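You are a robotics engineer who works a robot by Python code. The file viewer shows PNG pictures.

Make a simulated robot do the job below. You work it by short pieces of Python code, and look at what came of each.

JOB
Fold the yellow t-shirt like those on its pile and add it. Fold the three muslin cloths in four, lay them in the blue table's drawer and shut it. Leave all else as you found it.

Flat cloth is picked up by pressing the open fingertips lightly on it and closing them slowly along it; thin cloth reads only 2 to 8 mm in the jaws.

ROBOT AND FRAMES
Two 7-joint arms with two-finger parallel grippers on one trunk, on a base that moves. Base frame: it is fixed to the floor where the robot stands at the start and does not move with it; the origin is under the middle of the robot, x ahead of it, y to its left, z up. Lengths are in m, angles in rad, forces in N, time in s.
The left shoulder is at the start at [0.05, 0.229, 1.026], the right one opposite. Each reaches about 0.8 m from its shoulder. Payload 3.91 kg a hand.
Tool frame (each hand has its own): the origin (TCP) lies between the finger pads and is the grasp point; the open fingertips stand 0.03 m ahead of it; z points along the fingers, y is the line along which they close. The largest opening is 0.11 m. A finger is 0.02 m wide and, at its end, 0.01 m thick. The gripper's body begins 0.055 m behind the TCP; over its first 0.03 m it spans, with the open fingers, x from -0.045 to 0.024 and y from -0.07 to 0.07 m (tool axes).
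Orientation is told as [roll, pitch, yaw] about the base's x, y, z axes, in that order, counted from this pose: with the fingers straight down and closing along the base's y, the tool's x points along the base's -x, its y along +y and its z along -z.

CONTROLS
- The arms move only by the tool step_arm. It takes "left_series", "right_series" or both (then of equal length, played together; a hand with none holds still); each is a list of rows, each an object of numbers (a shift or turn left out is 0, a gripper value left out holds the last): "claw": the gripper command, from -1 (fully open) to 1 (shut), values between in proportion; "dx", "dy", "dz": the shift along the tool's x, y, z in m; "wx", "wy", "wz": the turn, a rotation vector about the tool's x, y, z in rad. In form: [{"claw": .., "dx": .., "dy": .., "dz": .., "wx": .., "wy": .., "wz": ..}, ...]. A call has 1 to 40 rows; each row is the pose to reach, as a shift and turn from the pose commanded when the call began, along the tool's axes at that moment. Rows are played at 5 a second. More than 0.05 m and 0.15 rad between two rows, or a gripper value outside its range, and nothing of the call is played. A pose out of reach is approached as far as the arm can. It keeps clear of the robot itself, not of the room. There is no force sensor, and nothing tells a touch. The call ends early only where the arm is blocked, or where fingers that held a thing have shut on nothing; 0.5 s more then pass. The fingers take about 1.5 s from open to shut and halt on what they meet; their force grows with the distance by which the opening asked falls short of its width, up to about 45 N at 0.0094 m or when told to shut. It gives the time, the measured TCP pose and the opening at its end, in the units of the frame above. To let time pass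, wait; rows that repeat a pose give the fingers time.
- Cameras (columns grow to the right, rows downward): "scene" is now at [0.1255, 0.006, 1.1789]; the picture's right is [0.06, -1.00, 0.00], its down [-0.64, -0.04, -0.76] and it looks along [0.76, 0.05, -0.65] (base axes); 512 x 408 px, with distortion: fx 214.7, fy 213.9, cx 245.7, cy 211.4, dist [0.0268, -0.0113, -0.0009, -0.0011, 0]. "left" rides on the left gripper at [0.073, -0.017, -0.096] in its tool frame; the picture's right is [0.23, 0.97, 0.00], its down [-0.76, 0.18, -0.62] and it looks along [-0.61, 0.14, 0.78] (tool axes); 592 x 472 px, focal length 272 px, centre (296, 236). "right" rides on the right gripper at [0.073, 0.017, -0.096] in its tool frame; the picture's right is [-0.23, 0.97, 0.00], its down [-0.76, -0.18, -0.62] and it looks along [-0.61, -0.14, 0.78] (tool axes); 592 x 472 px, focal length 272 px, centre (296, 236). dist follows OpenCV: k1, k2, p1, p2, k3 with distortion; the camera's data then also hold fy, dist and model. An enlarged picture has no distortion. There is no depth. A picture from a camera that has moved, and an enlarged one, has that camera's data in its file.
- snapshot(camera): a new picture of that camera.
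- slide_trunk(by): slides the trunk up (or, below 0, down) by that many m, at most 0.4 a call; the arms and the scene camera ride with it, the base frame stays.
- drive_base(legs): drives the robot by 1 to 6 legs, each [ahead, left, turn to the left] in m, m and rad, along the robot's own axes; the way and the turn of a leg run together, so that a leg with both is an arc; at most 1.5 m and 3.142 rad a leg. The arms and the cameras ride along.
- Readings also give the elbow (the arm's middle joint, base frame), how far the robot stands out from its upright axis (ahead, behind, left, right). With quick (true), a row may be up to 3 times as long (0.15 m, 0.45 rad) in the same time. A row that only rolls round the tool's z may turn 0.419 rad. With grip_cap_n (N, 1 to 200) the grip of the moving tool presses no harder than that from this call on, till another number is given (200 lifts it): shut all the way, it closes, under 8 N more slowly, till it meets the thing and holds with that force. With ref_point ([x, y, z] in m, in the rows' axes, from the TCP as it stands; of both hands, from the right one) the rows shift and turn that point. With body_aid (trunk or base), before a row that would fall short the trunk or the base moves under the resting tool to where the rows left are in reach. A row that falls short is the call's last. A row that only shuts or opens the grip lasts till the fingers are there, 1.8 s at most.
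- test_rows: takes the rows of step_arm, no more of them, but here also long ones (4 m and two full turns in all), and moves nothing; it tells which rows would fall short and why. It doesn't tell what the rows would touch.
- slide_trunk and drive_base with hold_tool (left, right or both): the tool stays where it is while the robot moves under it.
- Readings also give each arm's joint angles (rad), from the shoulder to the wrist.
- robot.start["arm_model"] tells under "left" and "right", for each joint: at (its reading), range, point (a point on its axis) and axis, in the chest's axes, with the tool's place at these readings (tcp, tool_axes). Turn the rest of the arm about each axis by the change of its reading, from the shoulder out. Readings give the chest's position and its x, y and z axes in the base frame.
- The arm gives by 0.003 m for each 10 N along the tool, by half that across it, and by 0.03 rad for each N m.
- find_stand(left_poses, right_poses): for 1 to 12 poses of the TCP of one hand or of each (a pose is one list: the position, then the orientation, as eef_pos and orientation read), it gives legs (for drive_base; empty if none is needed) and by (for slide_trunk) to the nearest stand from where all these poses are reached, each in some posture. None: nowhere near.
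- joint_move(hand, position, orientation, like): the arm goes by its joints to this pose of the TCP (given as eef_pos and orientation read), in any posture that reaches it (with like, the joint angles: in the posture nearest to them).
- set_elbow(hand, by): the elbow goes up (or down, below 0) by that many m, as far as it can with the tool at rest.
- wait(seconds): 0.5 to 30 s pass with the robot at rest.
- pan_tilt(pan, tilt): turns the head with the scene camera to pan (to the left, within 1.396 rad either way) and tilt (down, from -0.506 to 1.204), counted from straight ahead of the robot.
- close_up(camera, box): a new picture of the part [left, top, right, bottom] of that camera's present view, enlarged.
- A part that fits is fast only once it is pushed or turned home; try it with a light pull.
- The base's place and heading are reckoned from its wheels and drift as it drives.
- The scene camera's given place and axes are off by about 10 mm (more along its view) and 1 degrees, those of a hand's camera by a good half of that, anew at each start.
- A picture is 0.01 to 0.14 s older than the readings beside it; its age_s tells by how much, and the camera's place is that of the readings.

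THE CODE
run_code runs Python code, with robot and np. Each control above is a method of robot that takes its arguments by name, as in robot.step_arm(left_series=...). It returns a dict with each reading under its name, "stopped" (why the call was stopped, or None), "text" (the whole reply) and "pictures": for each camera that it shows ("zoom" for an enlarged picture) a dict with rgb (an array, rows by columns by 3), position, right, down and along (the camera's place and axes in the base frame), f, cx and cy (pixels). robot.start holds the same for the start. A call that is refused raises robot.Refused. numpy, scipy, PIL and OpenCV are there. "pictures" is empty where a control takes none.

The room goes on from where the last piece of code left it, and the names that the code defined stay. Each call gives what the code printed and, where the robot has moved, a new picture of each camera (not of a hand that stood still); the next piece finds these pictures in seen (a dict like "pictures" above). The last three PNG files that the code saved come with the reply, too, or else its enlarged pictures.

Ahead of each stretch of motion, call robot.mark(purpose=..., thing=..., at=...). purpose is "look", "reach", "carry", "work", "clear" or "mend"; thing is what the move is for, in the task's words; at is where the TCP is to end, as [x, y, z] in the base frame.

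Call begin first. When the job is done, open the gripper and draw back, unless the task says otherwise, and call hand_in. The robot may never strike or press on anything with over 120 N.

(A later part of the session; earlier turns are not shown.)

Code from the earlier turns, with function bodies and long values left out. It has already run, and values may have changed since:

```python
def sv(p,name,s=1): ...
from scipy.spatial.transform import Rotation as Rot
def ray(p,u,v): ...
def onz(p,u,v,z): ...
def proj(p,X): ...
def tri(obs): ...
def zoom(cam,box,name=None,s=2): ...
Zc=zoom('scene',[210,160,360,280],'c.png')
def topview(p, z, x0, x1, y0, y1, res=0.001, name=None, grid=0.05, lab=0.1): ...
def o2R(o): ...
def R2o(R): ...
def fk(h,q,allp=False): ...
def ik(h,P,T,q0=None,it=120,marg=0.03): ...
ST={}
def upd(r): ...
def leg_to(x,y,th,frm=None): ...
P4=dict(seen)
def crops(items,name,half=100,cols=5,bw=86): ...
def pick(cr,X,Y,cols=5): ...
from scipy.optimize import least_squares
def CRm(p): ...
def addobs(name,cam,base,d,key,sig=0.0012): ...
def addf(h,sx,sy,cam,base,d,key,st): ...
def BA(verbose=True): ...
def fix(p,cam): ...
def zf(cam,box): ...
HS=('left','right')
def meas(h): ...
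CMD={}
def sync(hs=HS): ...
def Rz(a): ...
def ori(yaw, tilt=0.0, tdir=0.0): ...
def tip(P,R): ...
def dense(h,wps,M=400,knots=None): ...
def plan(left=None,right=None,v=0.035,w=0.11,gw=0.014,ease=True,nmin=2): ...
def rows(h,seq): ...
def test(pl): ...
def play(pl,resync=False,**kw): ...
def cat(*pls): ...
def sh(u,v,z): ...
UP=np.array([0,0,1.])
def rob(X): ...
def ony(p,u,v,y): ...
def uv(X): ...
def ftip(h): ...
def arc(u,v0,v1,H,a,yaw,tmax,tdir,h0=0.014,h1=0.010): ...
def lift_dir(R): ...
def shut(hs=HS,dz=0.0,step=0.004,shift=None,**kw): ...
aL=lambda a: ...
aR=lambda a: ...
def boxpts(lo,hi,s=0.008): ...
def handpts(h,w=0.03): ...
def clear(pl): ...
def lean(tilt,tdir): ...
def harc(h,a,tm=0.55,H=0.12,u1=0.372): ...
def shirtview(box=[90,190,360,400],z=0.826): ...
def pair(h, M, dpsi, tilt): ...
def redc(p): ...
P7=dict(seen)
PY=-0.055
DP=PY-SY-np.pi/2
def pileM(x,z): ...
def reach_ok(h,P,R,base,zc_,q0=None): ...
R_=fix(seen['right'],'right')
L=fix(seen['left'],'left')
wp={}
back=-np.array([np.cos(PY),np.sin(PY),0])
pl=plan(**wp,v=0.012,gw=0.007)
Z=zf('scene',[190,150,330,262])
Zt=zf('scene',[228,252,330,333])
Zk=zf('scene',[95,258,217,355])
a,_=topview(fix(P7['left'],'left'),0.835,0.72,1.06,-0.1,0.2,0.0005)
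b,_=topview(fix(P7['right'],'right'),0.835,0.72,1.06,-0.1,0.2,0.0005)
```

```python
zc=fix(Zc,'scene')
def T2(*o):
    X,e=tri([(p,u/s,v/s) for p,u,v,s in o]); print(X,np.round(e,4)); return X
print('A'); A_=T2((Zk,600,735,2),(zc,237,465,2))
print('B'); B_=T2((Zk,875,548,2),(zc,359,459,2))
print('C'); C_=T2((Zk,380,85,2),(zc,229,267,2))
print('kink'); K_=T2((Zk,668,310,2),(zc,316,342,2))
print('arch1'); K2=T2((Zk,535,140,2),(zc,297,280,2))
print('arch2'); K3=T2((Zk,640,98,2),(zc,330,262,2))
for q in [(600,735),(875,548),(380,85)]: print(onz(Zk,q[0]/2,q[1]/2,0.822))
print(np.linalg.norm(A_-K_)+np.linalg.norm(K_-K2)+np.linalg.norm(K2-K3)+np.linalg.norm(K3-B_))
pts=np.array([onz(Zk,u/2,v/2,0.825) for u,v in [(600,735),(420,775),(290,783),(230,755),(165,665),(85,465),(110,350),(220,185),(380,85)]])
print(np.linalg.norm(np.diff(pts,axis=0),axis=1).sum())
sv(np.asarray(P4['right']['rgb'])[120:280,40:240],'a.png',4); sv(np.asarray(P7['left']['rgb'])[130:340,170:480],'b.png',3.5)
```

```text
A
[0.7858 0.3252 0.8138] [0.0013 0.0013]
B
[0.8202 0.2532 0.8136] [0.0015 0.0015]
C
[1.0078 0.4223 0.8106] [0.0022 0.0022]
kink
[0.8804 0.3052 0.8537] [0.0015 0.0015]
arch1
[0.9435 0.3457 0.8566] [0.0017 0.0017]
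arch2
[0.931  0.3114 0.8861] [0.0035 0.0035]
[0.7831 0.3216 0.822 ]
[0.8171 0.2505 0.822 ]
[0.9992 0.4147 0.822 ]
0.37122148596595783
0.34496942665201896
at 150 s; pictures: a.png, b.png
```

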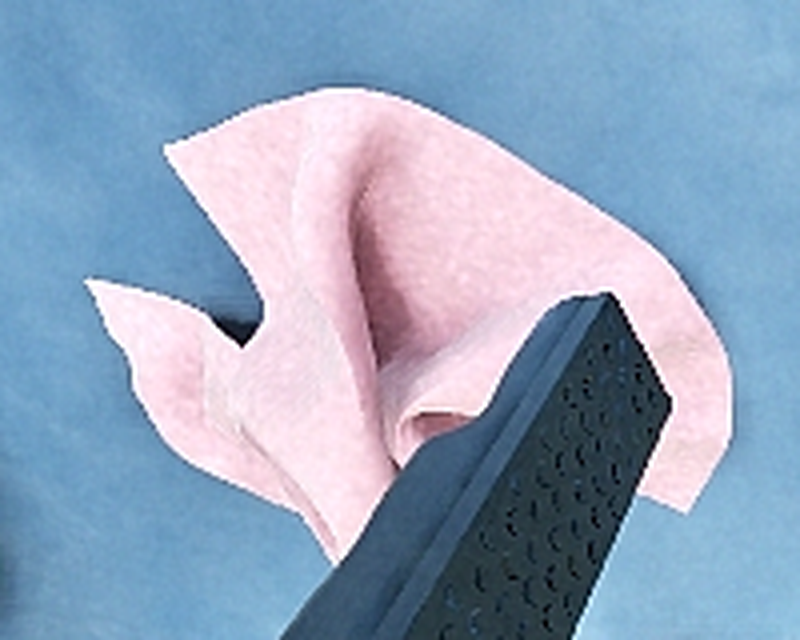

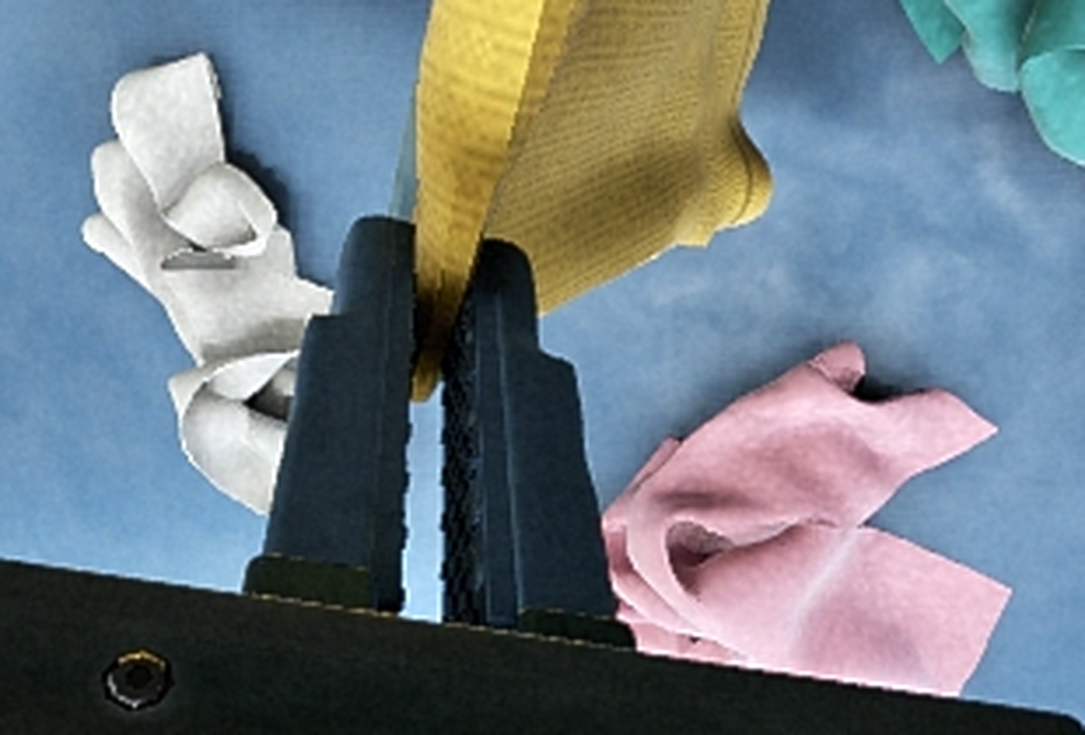

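```python
robot.mark(purpose='reach',thing="the blue table's drawer handle",at=[0.675,0.221,0.727])
r=upd(robot.drive_base(legs=[leg_to(0.05,0.34,-0.085)])); print(r['text']); sync()
Z=zf('scene',[150,130,400,330]); sv(Z,'b.png',2)
```

```text
t: 152.6
left_eef_pos: [0.5728, 0.3074, 0.9376]
left_orientation: [-0.689, 0.154, 1.469]
left_gripper_width: 0.0323
left_joint angles: [1.361, 0.372, -1.712, 1.73, -2.508, 1.187, 0.061]
left_elbow: [0.4061, 0.6331, 1.1411]
right_eef_pos: [0.5773, 0.1567, 0.9387]
right_orientation: [-0.679, 0.0, 1.595]
right_gripper_width: 0.0328
right_joint angles: [1.299, 0.702, -1.611, 1.831, -2.478, 1.129, 2.819]
right_elbow: [0.2999, -0.0971, 1.1381]
trunk travel left (down, up): [-0.426, 0.077]
robot x, y, heading: [0.0411, 0.3386, -0.08]
stands out: [0.59, 0.3, 0.38, 0.48]
chest position: [0.0433, 0.3376, 1.2057]
chest axes: [[0.9969, -0.0783, -0.0008], [0.0783, 0.9969, 0.0002], [0.0007, -0.0003, 1.0]]
head pan, tilt: [0.002, 0.719]
at 153 s; pictures: scene, right, left, b.png
```

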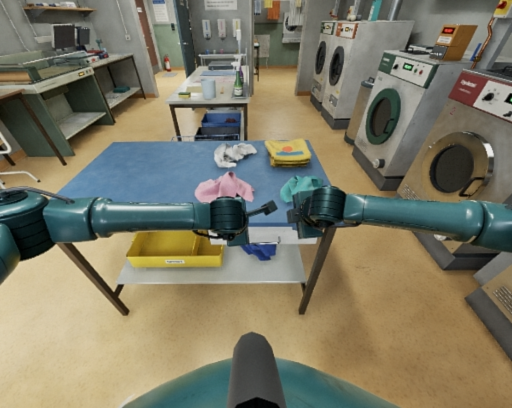

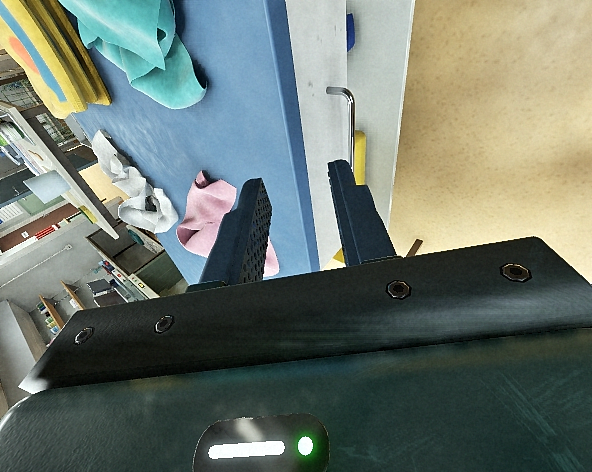

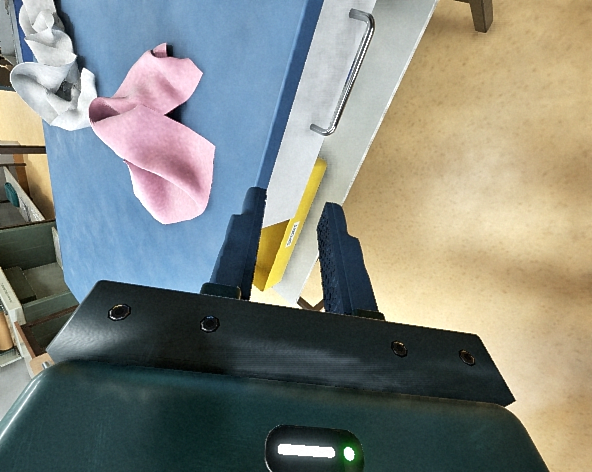

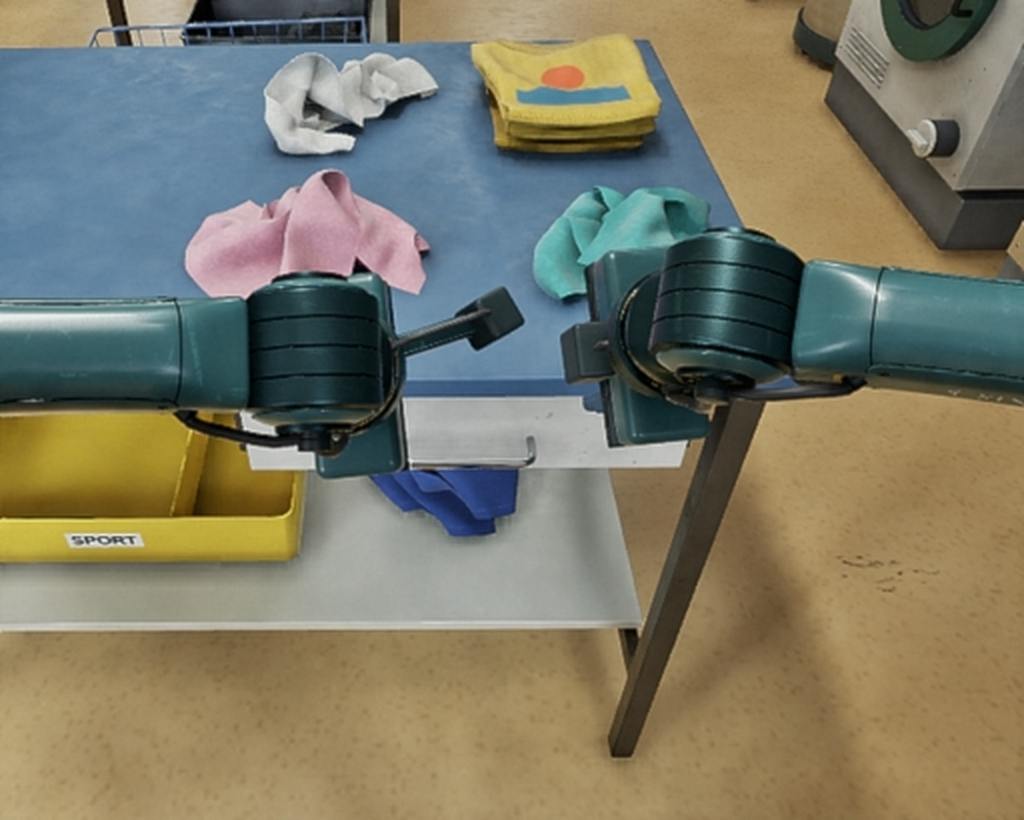

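```python
P9=dict(seen)
Zpile=zf('scene',[250,125,335,193]); sv(Zpile,'a.png',2)
zl=zf('left',[260,0,440,144]); zr=zf('right',[270,60,420,180]); sv(np.hstack([zl['rgb'],zr['rgb']]),'b.png')
Zh=zf('scene',[200,205,330,309]); sv(Zh,'c.png',2)
```

```text
at 153 s; pictures: a.png, b.png, c.png
```

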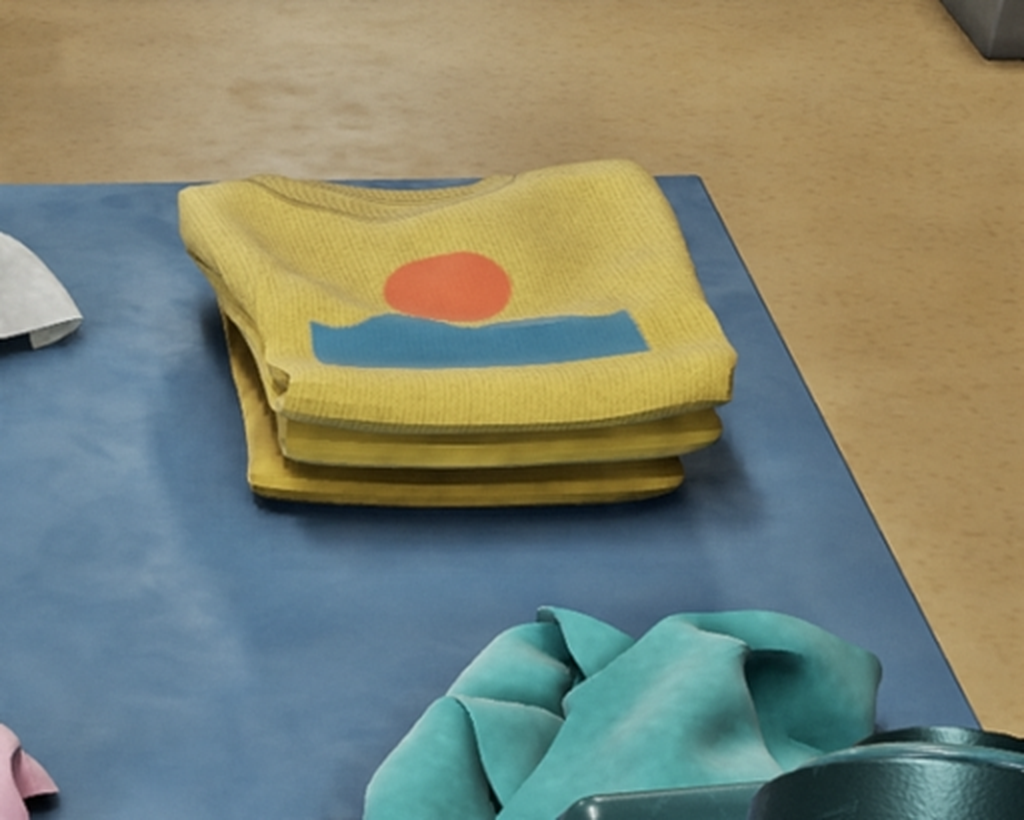

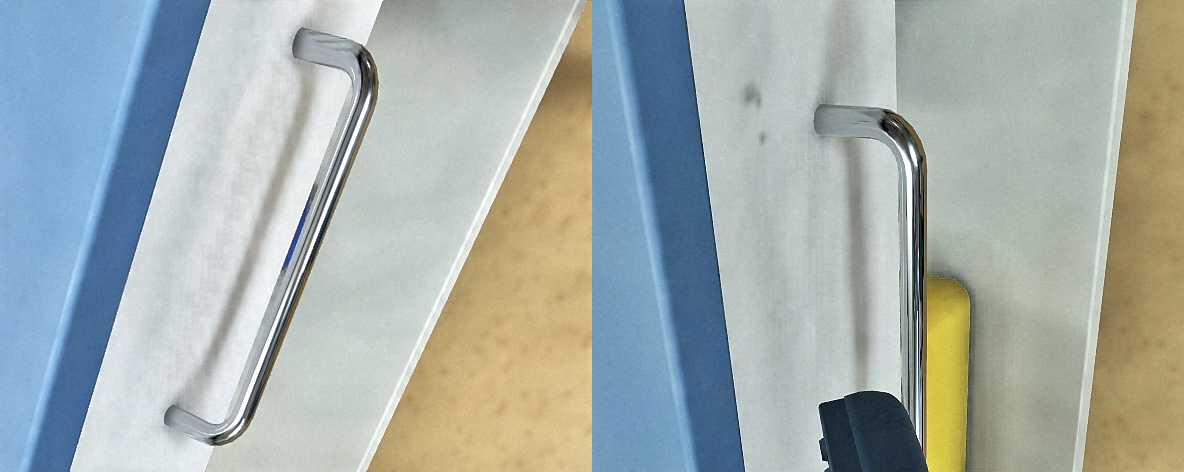

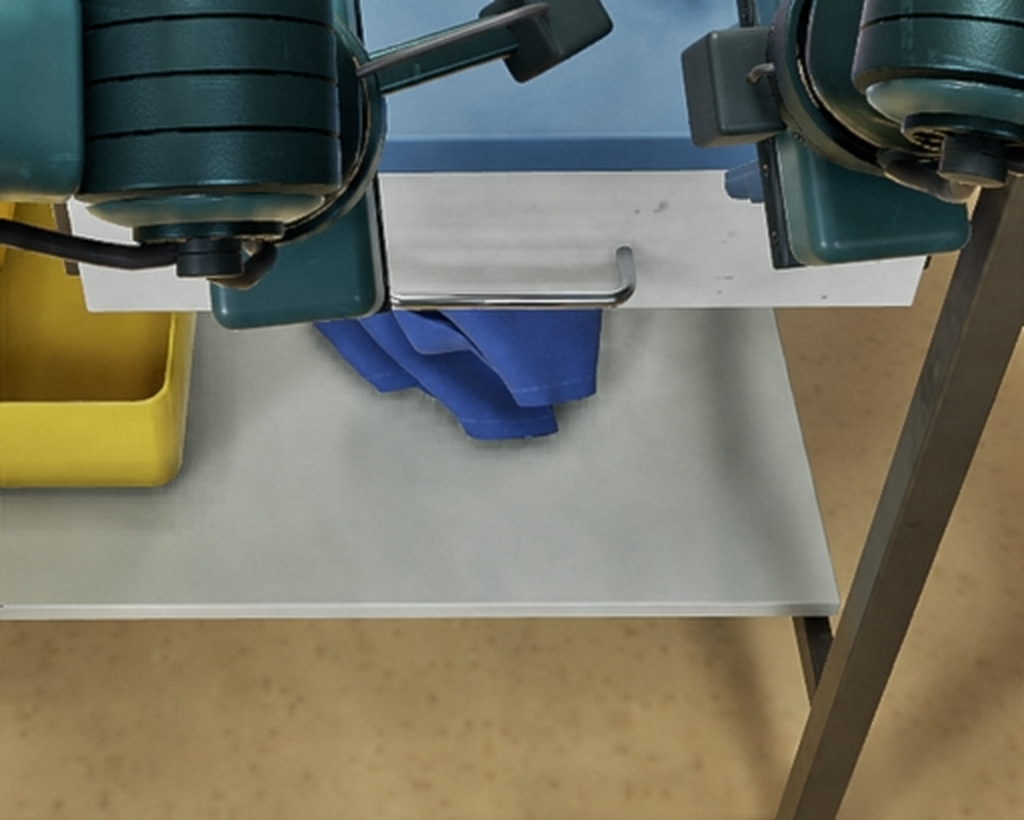

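```python
print('post R base'); hb=T2((zl,299,43,1),(zr,820-592,120,1),(Zh,623,252,2))
print('corner R'); hc=T2((zl,372,56,1),(zr,912-592,126,1),(Zh,628,298,2))
hl=onz(zl,232,438,hc[2]); print('corner L',hl,'base L',onz(zl,171,417,hb[2]))
def onx(p,u,v,X0,n):
    o,d=ray(p,u,v); return o+d*((X0-o)@n)/(d@n)
TY=-0.088; TN=np.array([np.cos(TY),np.sin(TY),0]); TL=np.array([-np.sin(TY),np.cos(TY),0])
print('front corners',onx(Zh,86/2,311/2,hb,TN),onx(Zh,911/2,305/2,hb,TN))
s=fix(P9['scene'],'scene'); print('edge',onz(Zh,500/2,138/2,0.818))
print('pile hump',T2((Zpile,615,162,2),(fix(P9['right'],'right'),2,20,1)))
HM=(hc+hl)/2; print(HM)
Rh=ori(TY+np.pi/2,1.1,TY)
Pg=HM-Rh[:,2]*0.017   # TCP: bar 13 mm behind the fingertips
pl=plan(right=[(Pg-Rh[:,2]*0.09+0.02*UP,Rh,0.04),(Pg-Rh[:,2]*0.04,Rh,0.04),(Pg,Rh,0.04),(Pg-0.3*TN,Rh)])
r=test(pl); clear(pl)
```

```text
post R base
[0.701  0.1607 0.7278] [0.0013 0.0021 0.0008]
corner R
[0.6729 0.1633 0.7278] [0.0013 0.001  0.0015]
corner L [0.6819 0.2784 0.7278] base L [0.71   0.2786 0.7278]
front corners [0.7244 0.4263 0.6876] [0.6879 0.0124 0.6834]
edge [0.6946 0.2256 0.818 ]
[ 1.1801 -0.0188  0.8857] [0.024 0.024]
pile hump [ 1.1801 -0.0188  0.8857]
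[0.6774 0.2209 0.7278]
27 rows: right hand would fall short: row 4, 5, 6, 7, 8, 9, 10, 11, 12, 13, 14, 15, 16, 17, 18, 19, 20, 21, 22, 23, 24, 25, 26, 27 (row 4: joint 5, 7 at its end (1 is at the shoulder); short by 0.014 m and 0.052 rad; another posture of the arm reaches the last pose; with body_aid the robot looks for a place from which the rows are in reach)
hand-hand min 0.007 (end 0.179), lowest body z 0.700
at 153 s; pictures: scene
```

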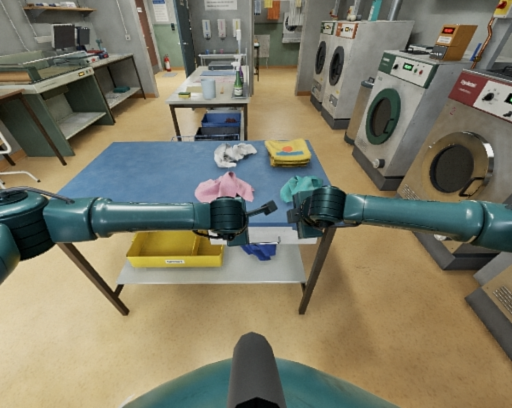

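```python
def hplan(h,tl,yw,T=0.30):
    Rg=Rz(yw)@ori(TY+np.pi/2,tl,TY); Re=Rz(yw)@ori(TY+np.pi/2,0.55,TY)
    Pg=HM-Rg[:,2]*0.017
    return [(Pg-Rg[:,2]*0.075,Rg,0.034),(Pg,Rg,0.034),(Pg-0.07*TN,Rg),(HM-T*TN-Re[:,2]*0.017,Re)]
away=(np.array([0.58,0.05,0.96]),ori(TY+np.pi/2,0.4,TY))
for tl,yw in [(0.9,0),(0.9,-0.3),(0.8,-0.2)]:
    pl=plan(left=hplan('left',tl,yw),right=[away]*4); print('left',tl,yw); r=test(pl)
away=(np.array([0.58,0.45,0.96]),ori(TY+np.pi/2,0.4,TY))
for tl,yw in [(0.9,0.3),(0.8,0.3),(0.9,0.5)]:
    pl=plan(right=hplan('right',tl,yw),left=[away]*4); print('right',tl,yw); r=test(pl)
```

```text
left 0.9 0
18 rows: left hand would fall short: row 8, 9 (row 8: the arm is stretched; short by 0.018 m and 0.0 rad; another posture of the arm reaches the last pose; with body_aid the robot looks for a place from which the rows are in reach)
left 0.9 -0.3
17 rows: every row is in reach
left 0.8 -0.2
17 rows: left hand would fall short: row 8 (row 8: the arm is stretched; short by 0.005 m and 0.0 rad; another posture of the arm reaches the last pose; with body_aid the robot looks for a place from which the rows are in reach)
right 0.9 0.3
17 rows: right hand would fall short: row 4, 5, 6, 7, 8, 9, 10, 11, 12, 13, 14, 15, 16, 17 (row 4: joint 5, 7 at its end (1 is at the shoulder); short by 0.009 m and 0.017 rad; another posture of the arm reaches the last pose; with body_aid the robot looks for a place from which the rows are in reach)
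right 0.8 0.3
17 rows: right hand would fall short: row 9, 10, 11, 12, 13, 14, 15, 16, 17 (row 9: joint 5, 7 at its end (1 is at the shoulder); short by 0.018 m and 0.017 rad; another posture of the arm reaches the last pose; with body_aid the robot looks for a place from which the rows are in reach)
right 0.9 0.5
17 rows: right hand would fall short: row 11, 12, 13, 14, 15, 16, 17 (row 11: joint 5 at its end (1 is at the shoulder); short by 0.009 m and 0.017 rad; another posture of the arm reaches the last pose; with body_aid the robot looks for a place from which the rows are in reach)
at 153 s; pictures: scene
```

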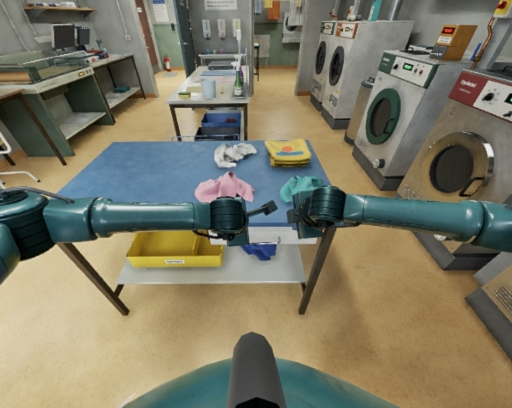

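```python
def Ry(a): return Rot.from_euler('y',a).as_matrix()
Rg=ori(TY+np.pi/2,0.95,TY)@Ry(0.25); Re=ori(TY+np.pi/2,0.55,TY)@Ry(0.25); print(Rg[:,2])
HG=HM+0.018*TL
Pg=HG-Rg[:,2]*0.019
RB=ori(np.radians(17)+np.pi/2,0.35,TY)
away=(np.array([0.60,0.08,0.95]),RB,0.036)
full=plan(left=[(Pg-Rg[:,2]*0.075,Rg,0.028),(Pg,Rg),(Pg-0.07*TN,Rg),(HG-0.3*TN-Re[:,2]*0.019,Re)],right=[away]*4); r=test(full); clear(full)
pl=plan(left=[(Pg-Rg[:,2]*0.10+0.02*UP,Rg,0.028),(Pg-Rg[:,2]*0.04,Rg,0.028)],right=[away]*2)
if 'every row is in reach' in r['text']:
    r=play(pl)
    zl=zf('left',[190,20,430,212]); sv(zl,'a.png',1.5); Zh=zf('scene',[200,185,330,289]); sv(Zh,'c.png',2)
```

```text
[ 0.7633 -0.3157 -0.5636]
17 rows: left hand would fall short: row 5, 6, 7, 8, 9, 10, 11, 12, 13 (row 5: joint 3, 5 at its end (1 is at the shoulder); short by 0.021 m and 0.052 rad; another posture of the arm reaches the last pose; with body_aid the robot looks for a place from which the rows are in reach)
hand-hand min 0.032 (end 0.226), lowest body z 0.708
at 153 s; pictures: scene
```

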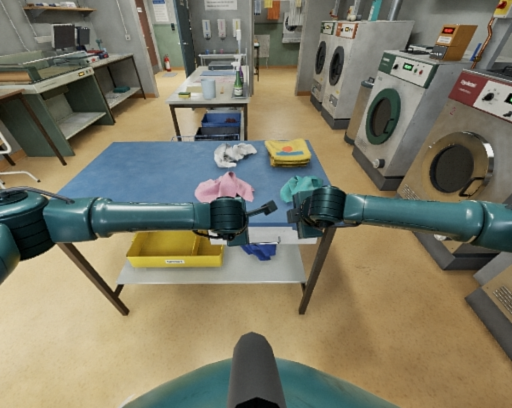

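```python
for tl,sw in [(0.88,0.25),(0.88,0.35),(0.92,0.35),(0.83,0.3)]:
    Rg=ori(TY+np.pi/2,tl,TY)@Ry(sw); Re=ori(TY+np.pi/2,0.55,TY)@Ry(sw); Pg=HG-Rg[:,2]*0.019
    full=plan(left=[(Pg-Rg[:,2]*0.075,Rg,0.028),(Pg,Rg),(Pg-0.07*TN,Rg),(HG-0.3*TN-Re[:,2]*0.019,Re)],right=[away]*4); print(tl,sw); r=test(full)
    X=Pg+handpts('left',0.028)@Rg.T; d=(X-np.array([0.6946,0.2256,0]))@TN
    print(' edge clearance',-d[(X[:,2]>0.785)&(X[:,2]<0.825)].max(),' front',-((X-hb)@TN).max())
```

```text
0.88 0.25
17 rows: left hand would fall short: row 6, 9, 10, 11 (row 6: joint 3, 5 at its end (1 is at the shoulder); short by 0.032 m and 0.035 rad; another posture of the arm reaches the last pose; with body_aid the robot looks for a place from which the rows are in reach)
 edge clearance 0.02003297365074039  front 0.002062476339015658
0.88 0.35
17 rows: left hand would fall short: row 5, 6, 7, 8, 9, 10, 11, 12, 13, 14, 15, 16, 17 (row 5: joint 5 at its end (1 is at the shoulder); short by 0.033 m and 0.087 rad; another posture of the arm reaches the last pose; with body_aid the robot looks for a place from which the rows are in reach)
 edge clearance 0.015036148928226013  front 0.0015769095469893135
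0.92 0.35
17 rows: left hand would fall short: row 4, 5, 6, 7, 8, 9, 10, 11, 12, 13, 14, 15, 16, 17 (row 4: joint 5 at its end (1 is at the shoulder); short by 0.017 m and 0.035 rad; another posture of the arm reaches the last pose; with body_aid the robot looks for a place from which the rows are in reach)
 edge clearance 0.018511312171661742  front 0.002049352242687325
0.83 0.3
17 rows: left hand would fall short: row 5, 6, 9, 10, 11, 12, 13, 14, 15, 16 (row 5: joint 5 at its end (1 is at the shoulder); short by 0.007 m and 0.017 rad; another posture of the arm reaches the last pose; with body_aid the robot looks for a place from which the rows are in reach)
 edge clearance 0.01314153720255434  front 0.0012676013073685567
at 153 s; pictures: scene
```

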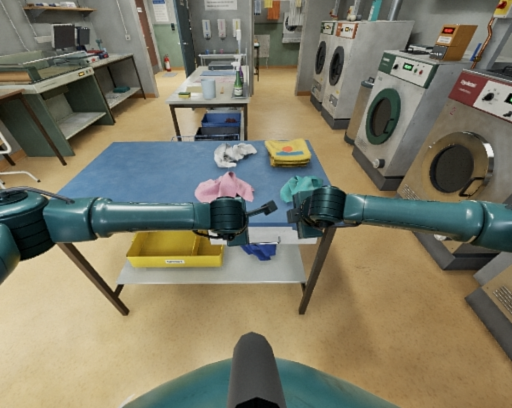

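```python
def ikn(h,P,R,q0,base=None,zc_=None,q3=None):
    x,y,t=ST['robot x, y, heading'] if base is None else base; zc_=ST['chest position'][2] if zc_ is None else zc_
    Pl=Rz(-t)@(np.array(P)-[x,y,zc_]); Rl=Rz(-t)@R
    def f(q):
        p,T=fk(h,q); return np.r_[(p-Pl)*100,Rot.from_matrix(T@Rl.T).as_rotvec()*30,(q[2]-(q3 if q3 is not None else -1.7))*0.3,(q-q0)*0.02]
    s=least_squares(f,np.array(q0,float)); return s.x,np.linalg.norm(s.fun[:6])/100
Rg=ori(TY+np.pi/2,0.92,TY)@Ry(0.2); Re=ori(TY+np.pi/2,0.55,TY)@Ry(0.2); Pg=HG-Rg[:,2]*0.017
for zc_ in (1.205,1.12,1.05):
    q=np.array(ST['left_joint angles']); print(zc_)
    for P,R in [(Pg-Rg[:,2]*0.075,Rg),(Pg,Rg),(Pg-0.07*TN,Rg),(HG-0.3*TN-Re[:,2]*0.019,Re)]:
        q,e=ikn('left',P,R,q,zc_=zc_); print('  ',q.round(2),round(e,4))
```

```text
1.205
   [ 0.96  0.14 -1.7   1.15 -3.15  0.81  0.13] 0.0
   [ 0.91 -0.21 -1.7   0.38 -3.16  0.39  0.14] 0.0
   [ 0.86  0.04 -1.7   0.97 -3.27  0.74  0.21] 0.0
   [ 0.67  0.26 -1.7   1.73 -3.08  1.26  0.11] 0.0
1.12
   [ 1.12  0.22 -1.7   1.42 -2.97  0.97  0.06] 0.0
   [ 1.08  0.03 -1.7   0.95 -2.95  0.7   0.01] 0.0
   [ 1.02  0.16 -1.7   1.3  -3.08  0.93  0.1 ] 0.0
   [ 0.85  0.27 -1.7   1.97 -2.91  1.46  0.15] 0.0
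1.05
   [ 1.28  0.26 -1.7   1.56 -2.81  1.07  0.03] 0.0
   [ 1.22  0.11 -1.7   1.17 -2.8   0.84 -0.05] 0.0
   [ 1.17  0.21 -1.7   1.49 -2.92  1.05  0.06] 0.0
   [ 1.06  0.25 -1.7   2.12 -2.71  1.58  0.24] 0.0
at 153 s; pictures: none, as the robot has not moved
```

```python
upd(robot.slide_trunk(by=-0.16)); sync(); print(ST['left_eef_pos'],ST['right_eef_pos'],ST['stands out'])
away=(np.array([0.58,0.06,0.93]),RB,0.036)
Rg=ori(TY+np.pi/2,0.92,TY)@Ry(0.1); Re=ori(TY+np.pi/2,0.55,TY)@Ry(0.1); Pg=HG-Rg[:,2]*0.019
full=plan(left=[(Pg-Rg[:,2]*0.06,Rg,0.028),(Pg,Rg),(Pg-0.07*TN,Rg),(HG-0.3*TN-Re[:,2]*0.019,Re)],right=[away]*4); r=test(full); c=clear(full)
pl=plan(left=[(Pg-Rg[:,2]*0.04,Rg,0.028)],right=[away]); clear(pl)
if 'every row is in reach' in r['text'] and c>0.015:
    r=play(pl)
    zl=zf('left',[190,20,430,212]); sv(zl,'a.png',1.5); Zh=zf('scene',[200,165,330,269]); sv(Zh,'c.png',2)
```

```text
[0.572, 0.3076, 0.7796] [0.5765, 0.1568, 0.7796] [0.59, 0.3, 0.38, 0.48]
17 rows: every row is in reach
hand-hand min 0.029 (end 0.203), lowest body z 0.716
hand-hand min 0.026 (end 0.107), lowest body z 0.740
left pos [0.633  0.2491 0.7622] err [-0.      0.0003 -0.0012] rot [ 0.0012 -0.0018 -0.002 ] w 0.0288 q [1.312, 0.129, -1.77, 1.37, -2.761, 1.08, 0.056] elb [0.4091, 0.5601, 0.9621]
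right pos [0.5794 0.0605 0.9307] err [-0.0006  0.0005  0.0007] rot [ 0.0002 -0.0007  0.0009] w 0.0357 q [1.662, 0.81, -1.497, 1.634, -1.758, 1.471, 2.021] elb [0.2841, -0.122, 1.067]
t 156.9 chest [0.042, 0.3381, 1.0449]
at 157 s; pictures: scene, right, left, a.png, c.png
```

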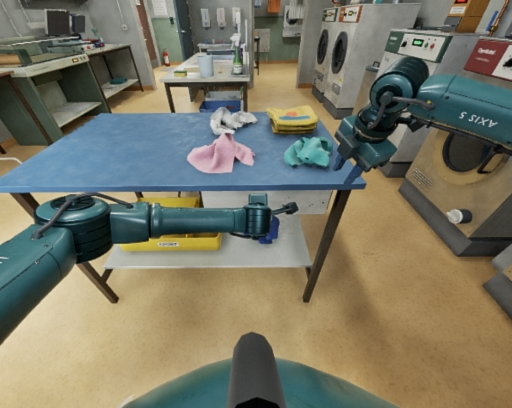

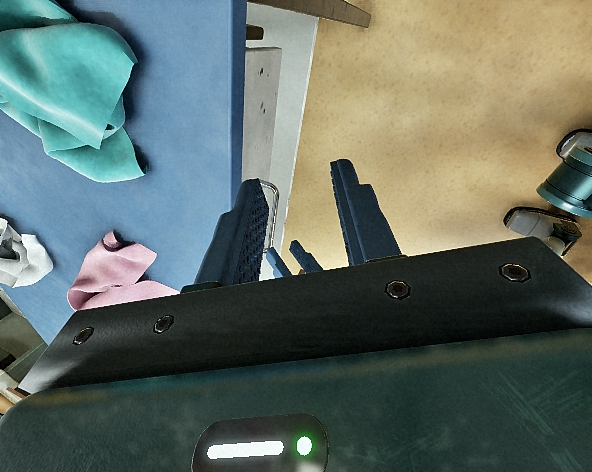

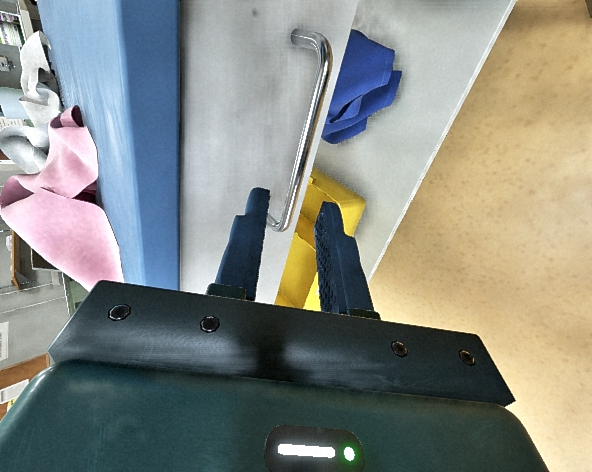

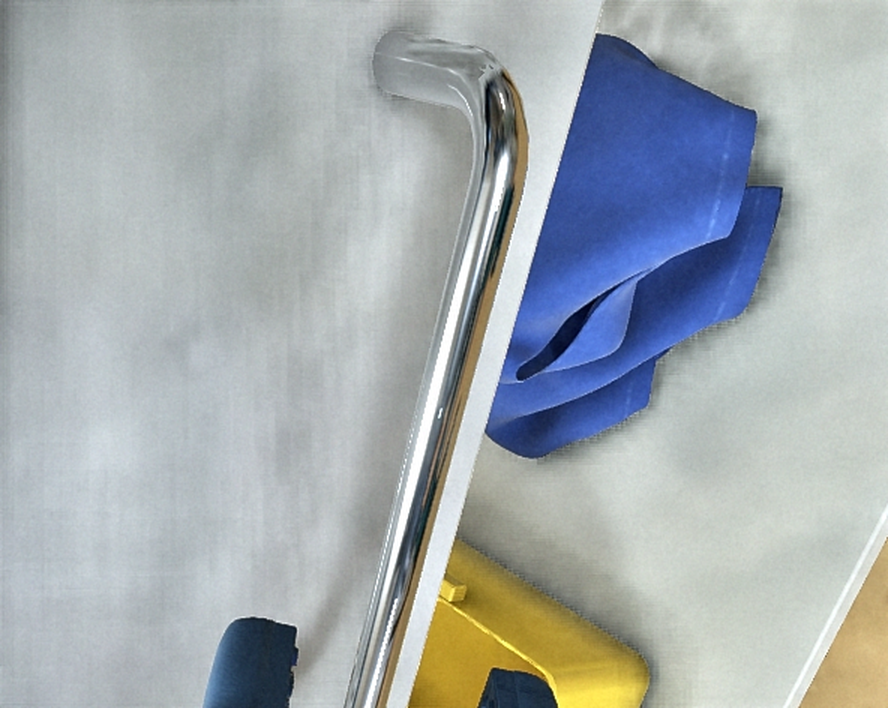

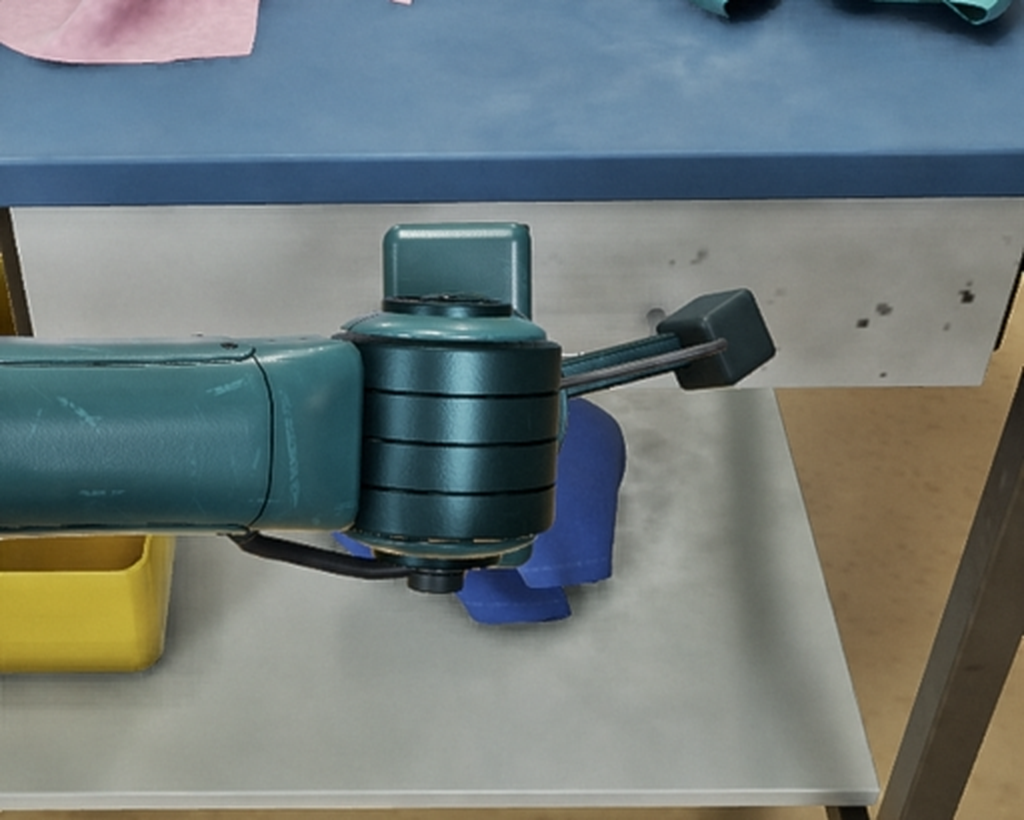

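```python
print(proj(zl,[hc,hb,HG,hl])*1.5)
X=T2((zl,510,82,1.5),(zr,912-592,126,1)); X=T2((zl,392,64,1.5),(zr,820-592,120,1))
P,R=meas('left'); X=onx(zl,375/1.5,690/1.5,P+0.059*R[:,2],R[:,2]); print(R.T@(X-P))
sv(zoom('scene',[255,85,335,149]),'a.png',2)
```

```text
[[502.8795  93.8412]
 [380.1837  66.3232]
 [381.2038 601.5547]
 [337.7285 787.0935]]
[0.6723 0.1627 0.7288] [0.0012 0.0012]
[0.7045 0.1605 0.7244] [0.0016 0.0016]
[-0.0184  0.0023  0.059 ]
at 157 s; pictures: a.png
```

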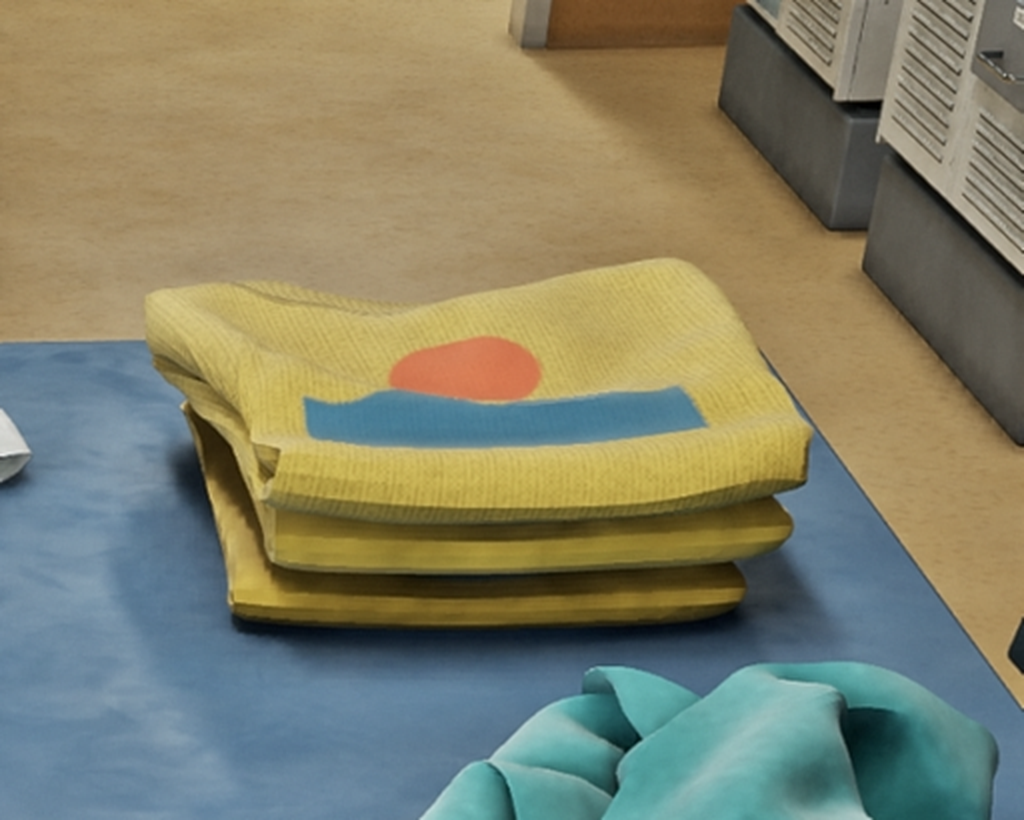

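```python
Pg=P+R@np.array([0,0.0023,0.041]); HG=Pg+0.018*Rg[:,2]
r=play(plan(left=[(Pg,Rg,0.028)],v=0.012))
r=play({'left':[(Pg,Rg,0.0)]},grip_cap_n=25)
robot.mark(purpose='work',thing="the blue table's drawer: pull it open",at=list(map(float,Pg-0.3*TN)))
r=play(plan(left=[(Pg-0.07*TN,Rg)],v=0.012))
```

```text
left pos [0.6632 0.242  0.7344] err [-0.0004 -0.0003 -0.0013] rot [-0.0006 -0.0005 -0.0011] w 0.0288 q [1.265, 0.051, -1.78, 1.147, -2.766, 0.944, 0.021] elb [0.4039, 0.5362, 0.9482]
t 158.4 chest [0.042, 0.338, 1.0449]
left pos [0.665  0.2417 0.7368] err [ 0.0014 -0.0006  0.0011] rot [-0.0016 -0.0064 -0.0017] w 0.0077 q [1.267, 0.051, -1.777, 1.143, -2.77, 0.942, 0.021] elb [0.4039, 0.5362, 0.9482]
t 160.0 chest [0.0419, 0.3379, 1.0449]
left pos [0.6004 0.2484 0.7364] err [ 0.0065 -0.      0.0007] rot [-0.0028 -0.0133 -0.0013] w 0.0077 q [1.304, 0.124, -1.874, 1.449, -2.831, 1.127, 0.209] elb [0.408, 0.5579, 0.9589]
t 161.9 chest [0.0426, 0.3377, 1.046]
at 162 s; pictures: scene, left
```

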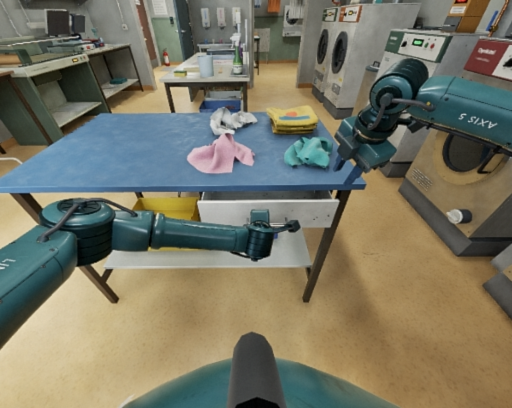

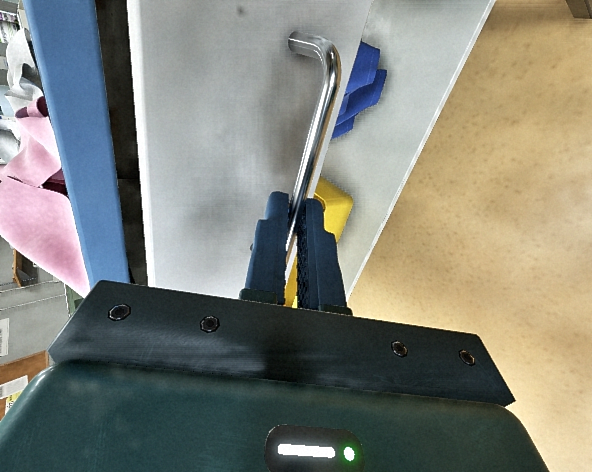

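```python
HG=HG+0.001*UP
def hp(T):
    R=ori(TY+np.pi/2,np.interp(T,[0.07,0.28],[0.92,0.55]),TY)@Ry(0.1); return (HG-T*TN-0.018*R[:,2],R)
r=play(plan(left=[hp(0.15),hp(0.225)],v=0.018))
sv(zoom('scene',[160,160,380,335]),'a.png',2)
```

```text
left pos [0.4511 0.2641 0.7416] err [0.0082 0.0024 0.0015] rot [ 0.0017 -0.0211  0.0052] w 0.0077 q [1.292, 0.183, -1.838, 1.909, -2.62, 1.461, 0.297] elb [0.4069, 0.5758, 0.956]
t 164.2 chest [0.0426, 0.338, 1.046]
at 164 s; pictures: scene, left, a.png
```

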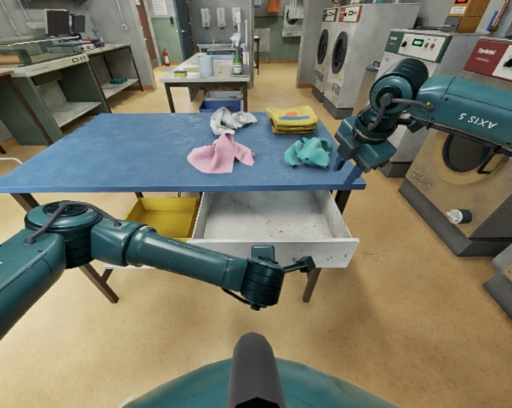

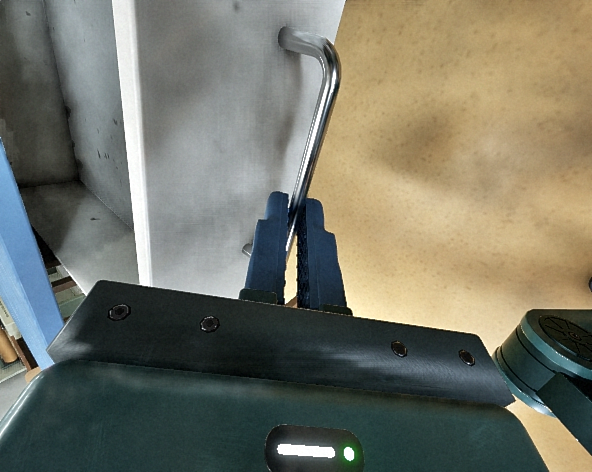

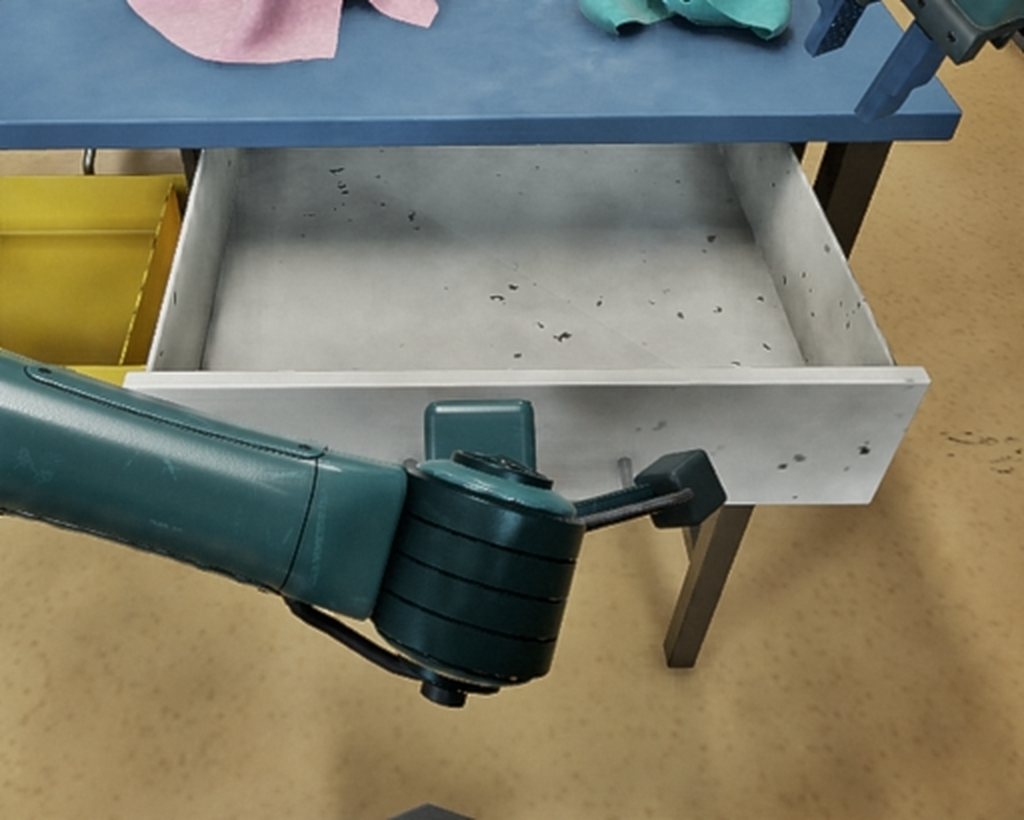

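```python
for T in (0.27,0.315):
    P,R=hp(T); P=P+0.002*TL
    r=play(plan(left=[(P,R)],v=0.014))
    e=(meas('left')[0]-CMD['left'][0])@TN; print('lag',e)
    if e>0.012 or r['stopped']: break
print(ST['stands out'])
```

```text
left pos [0.4072 0.2684 0.743 ] err [0.0078 0.0008 0.002 ] rot [ 0.0009 -0.0244  0.0041] w 0.0077 q [1.265, 0.178, -1.824, 2.012, -2.567, 1.543, 0.344] elb [0.4049, 0.575, 0.9491]
t 165.7 chest [0.0426, 0.3379, 1.046]
lag 0.0076570983839942125
left pos [0.362  0.273  0.7436] err [0.0071 0.0015 0.0025] rot [ 0.0032 -0.0223  0.0064] w 0.0077 q [1.229, 0.138, -1.845, 2.11, -2.581, 1.656, 0.433] elb [0.4011, 0.5629, 0.9372]
t 167.3 chest [0.0424, 0.338, 1.046]
lag 0.006960167711078979
[0.6, 0.3, 0.32, 0.5]
at 167 s; pictures: scene, left
```

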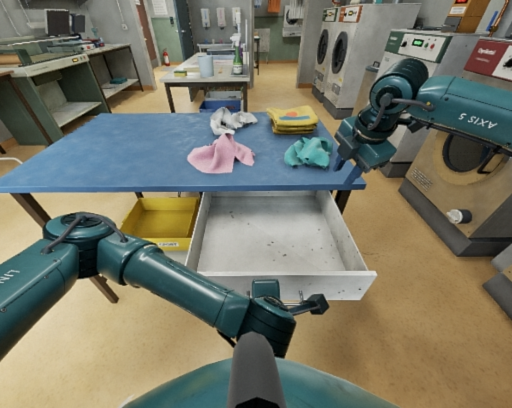

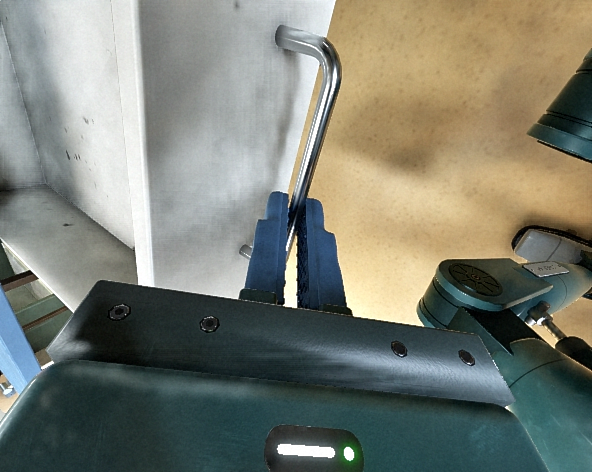

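```python
P,R=meas('left'); R=CMD['left'][1]
robot.mark(purpose='clear',thing="the blue table's drawer handle",at=[0.50,0.45,0.90])
r=play({'left':[(P,R,0.0),(P,R,0.024)]},grip_cap_n=200)
Rl=ori(TY+np.pi/2,0.1,TY); Rr=ori(TY+np.pi/2+0.6,0.1,TY)
pl=plan(left=[(P-0.028*R[:,2],R,0.026),(P-0.035*R[:,2]+0.085*UP+0.02*TL,ori(TY+np.pi/2,0.4,TY),0.03),(np.array([0.50,0.46,0.89]),Rl,0.034)],
        right=[(CMD['right'][0],CMD['right'][1]),(np.array([0.57,0.07,0.92]),CMD['right'][1]),(np.array([0.53,0.10,0.89]),Rr,0.034)])
r=test(pl); clear(pl)
if 'every row is in reach' in r['text']:
    r=play(pl)
    robot.mark(purpose='reach',thing='pink muslin cloth: two corners',at=[0.835,0.257,0.85])
    upd(robot.slide_trunk(by=0.15)); sync()
    Zd=zf('scene',[160,190,400,380]); sv(Zd,'a.png',2)
```

```text
left pos [0.3619 0.2735 0.7419] err [-0.0001  0.0005 -0.0017] rot [-0.0017  0.0005 -0.0004] w 0.0238 q [1.229, 0.154, -1.838, 2.11, -2.564, 1.628, 0.421] elb [0.401, 0.568, 0.937]
t 168.1 chest [0.0419, 0.3379, 1.0459]
12 rows: every row is in reach
hand-hand min 0.162 (end 0.187), lowest body z 0.761
left pos [0.5    0.4596 0.8878] err [ 0.     -0.0004 -0.0022] rot [-0.0001 -0.001  -0.0008] w 0.0343 q [1.588, 0.744, -1.491, 1.908, -1.621, 1.613, -0.422] elb [0.3661, 0.7378, 1.0511]
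right pos [0.5304 0.1    0.8896] err [ 0.0004 -0.     -0.0004] rot [ 0.0011 -0.0032  0.0017] w 0.0357 q [1.616, 0.75, -1.529, 1.676, -1.613, 1.578, 1.901] elb [0.2981, -0.1092, 1.057]
t 171.5 chest [0.042, 0.3379, 1.0457]
at 174 s; pictures: scene, right, left, a.png
```

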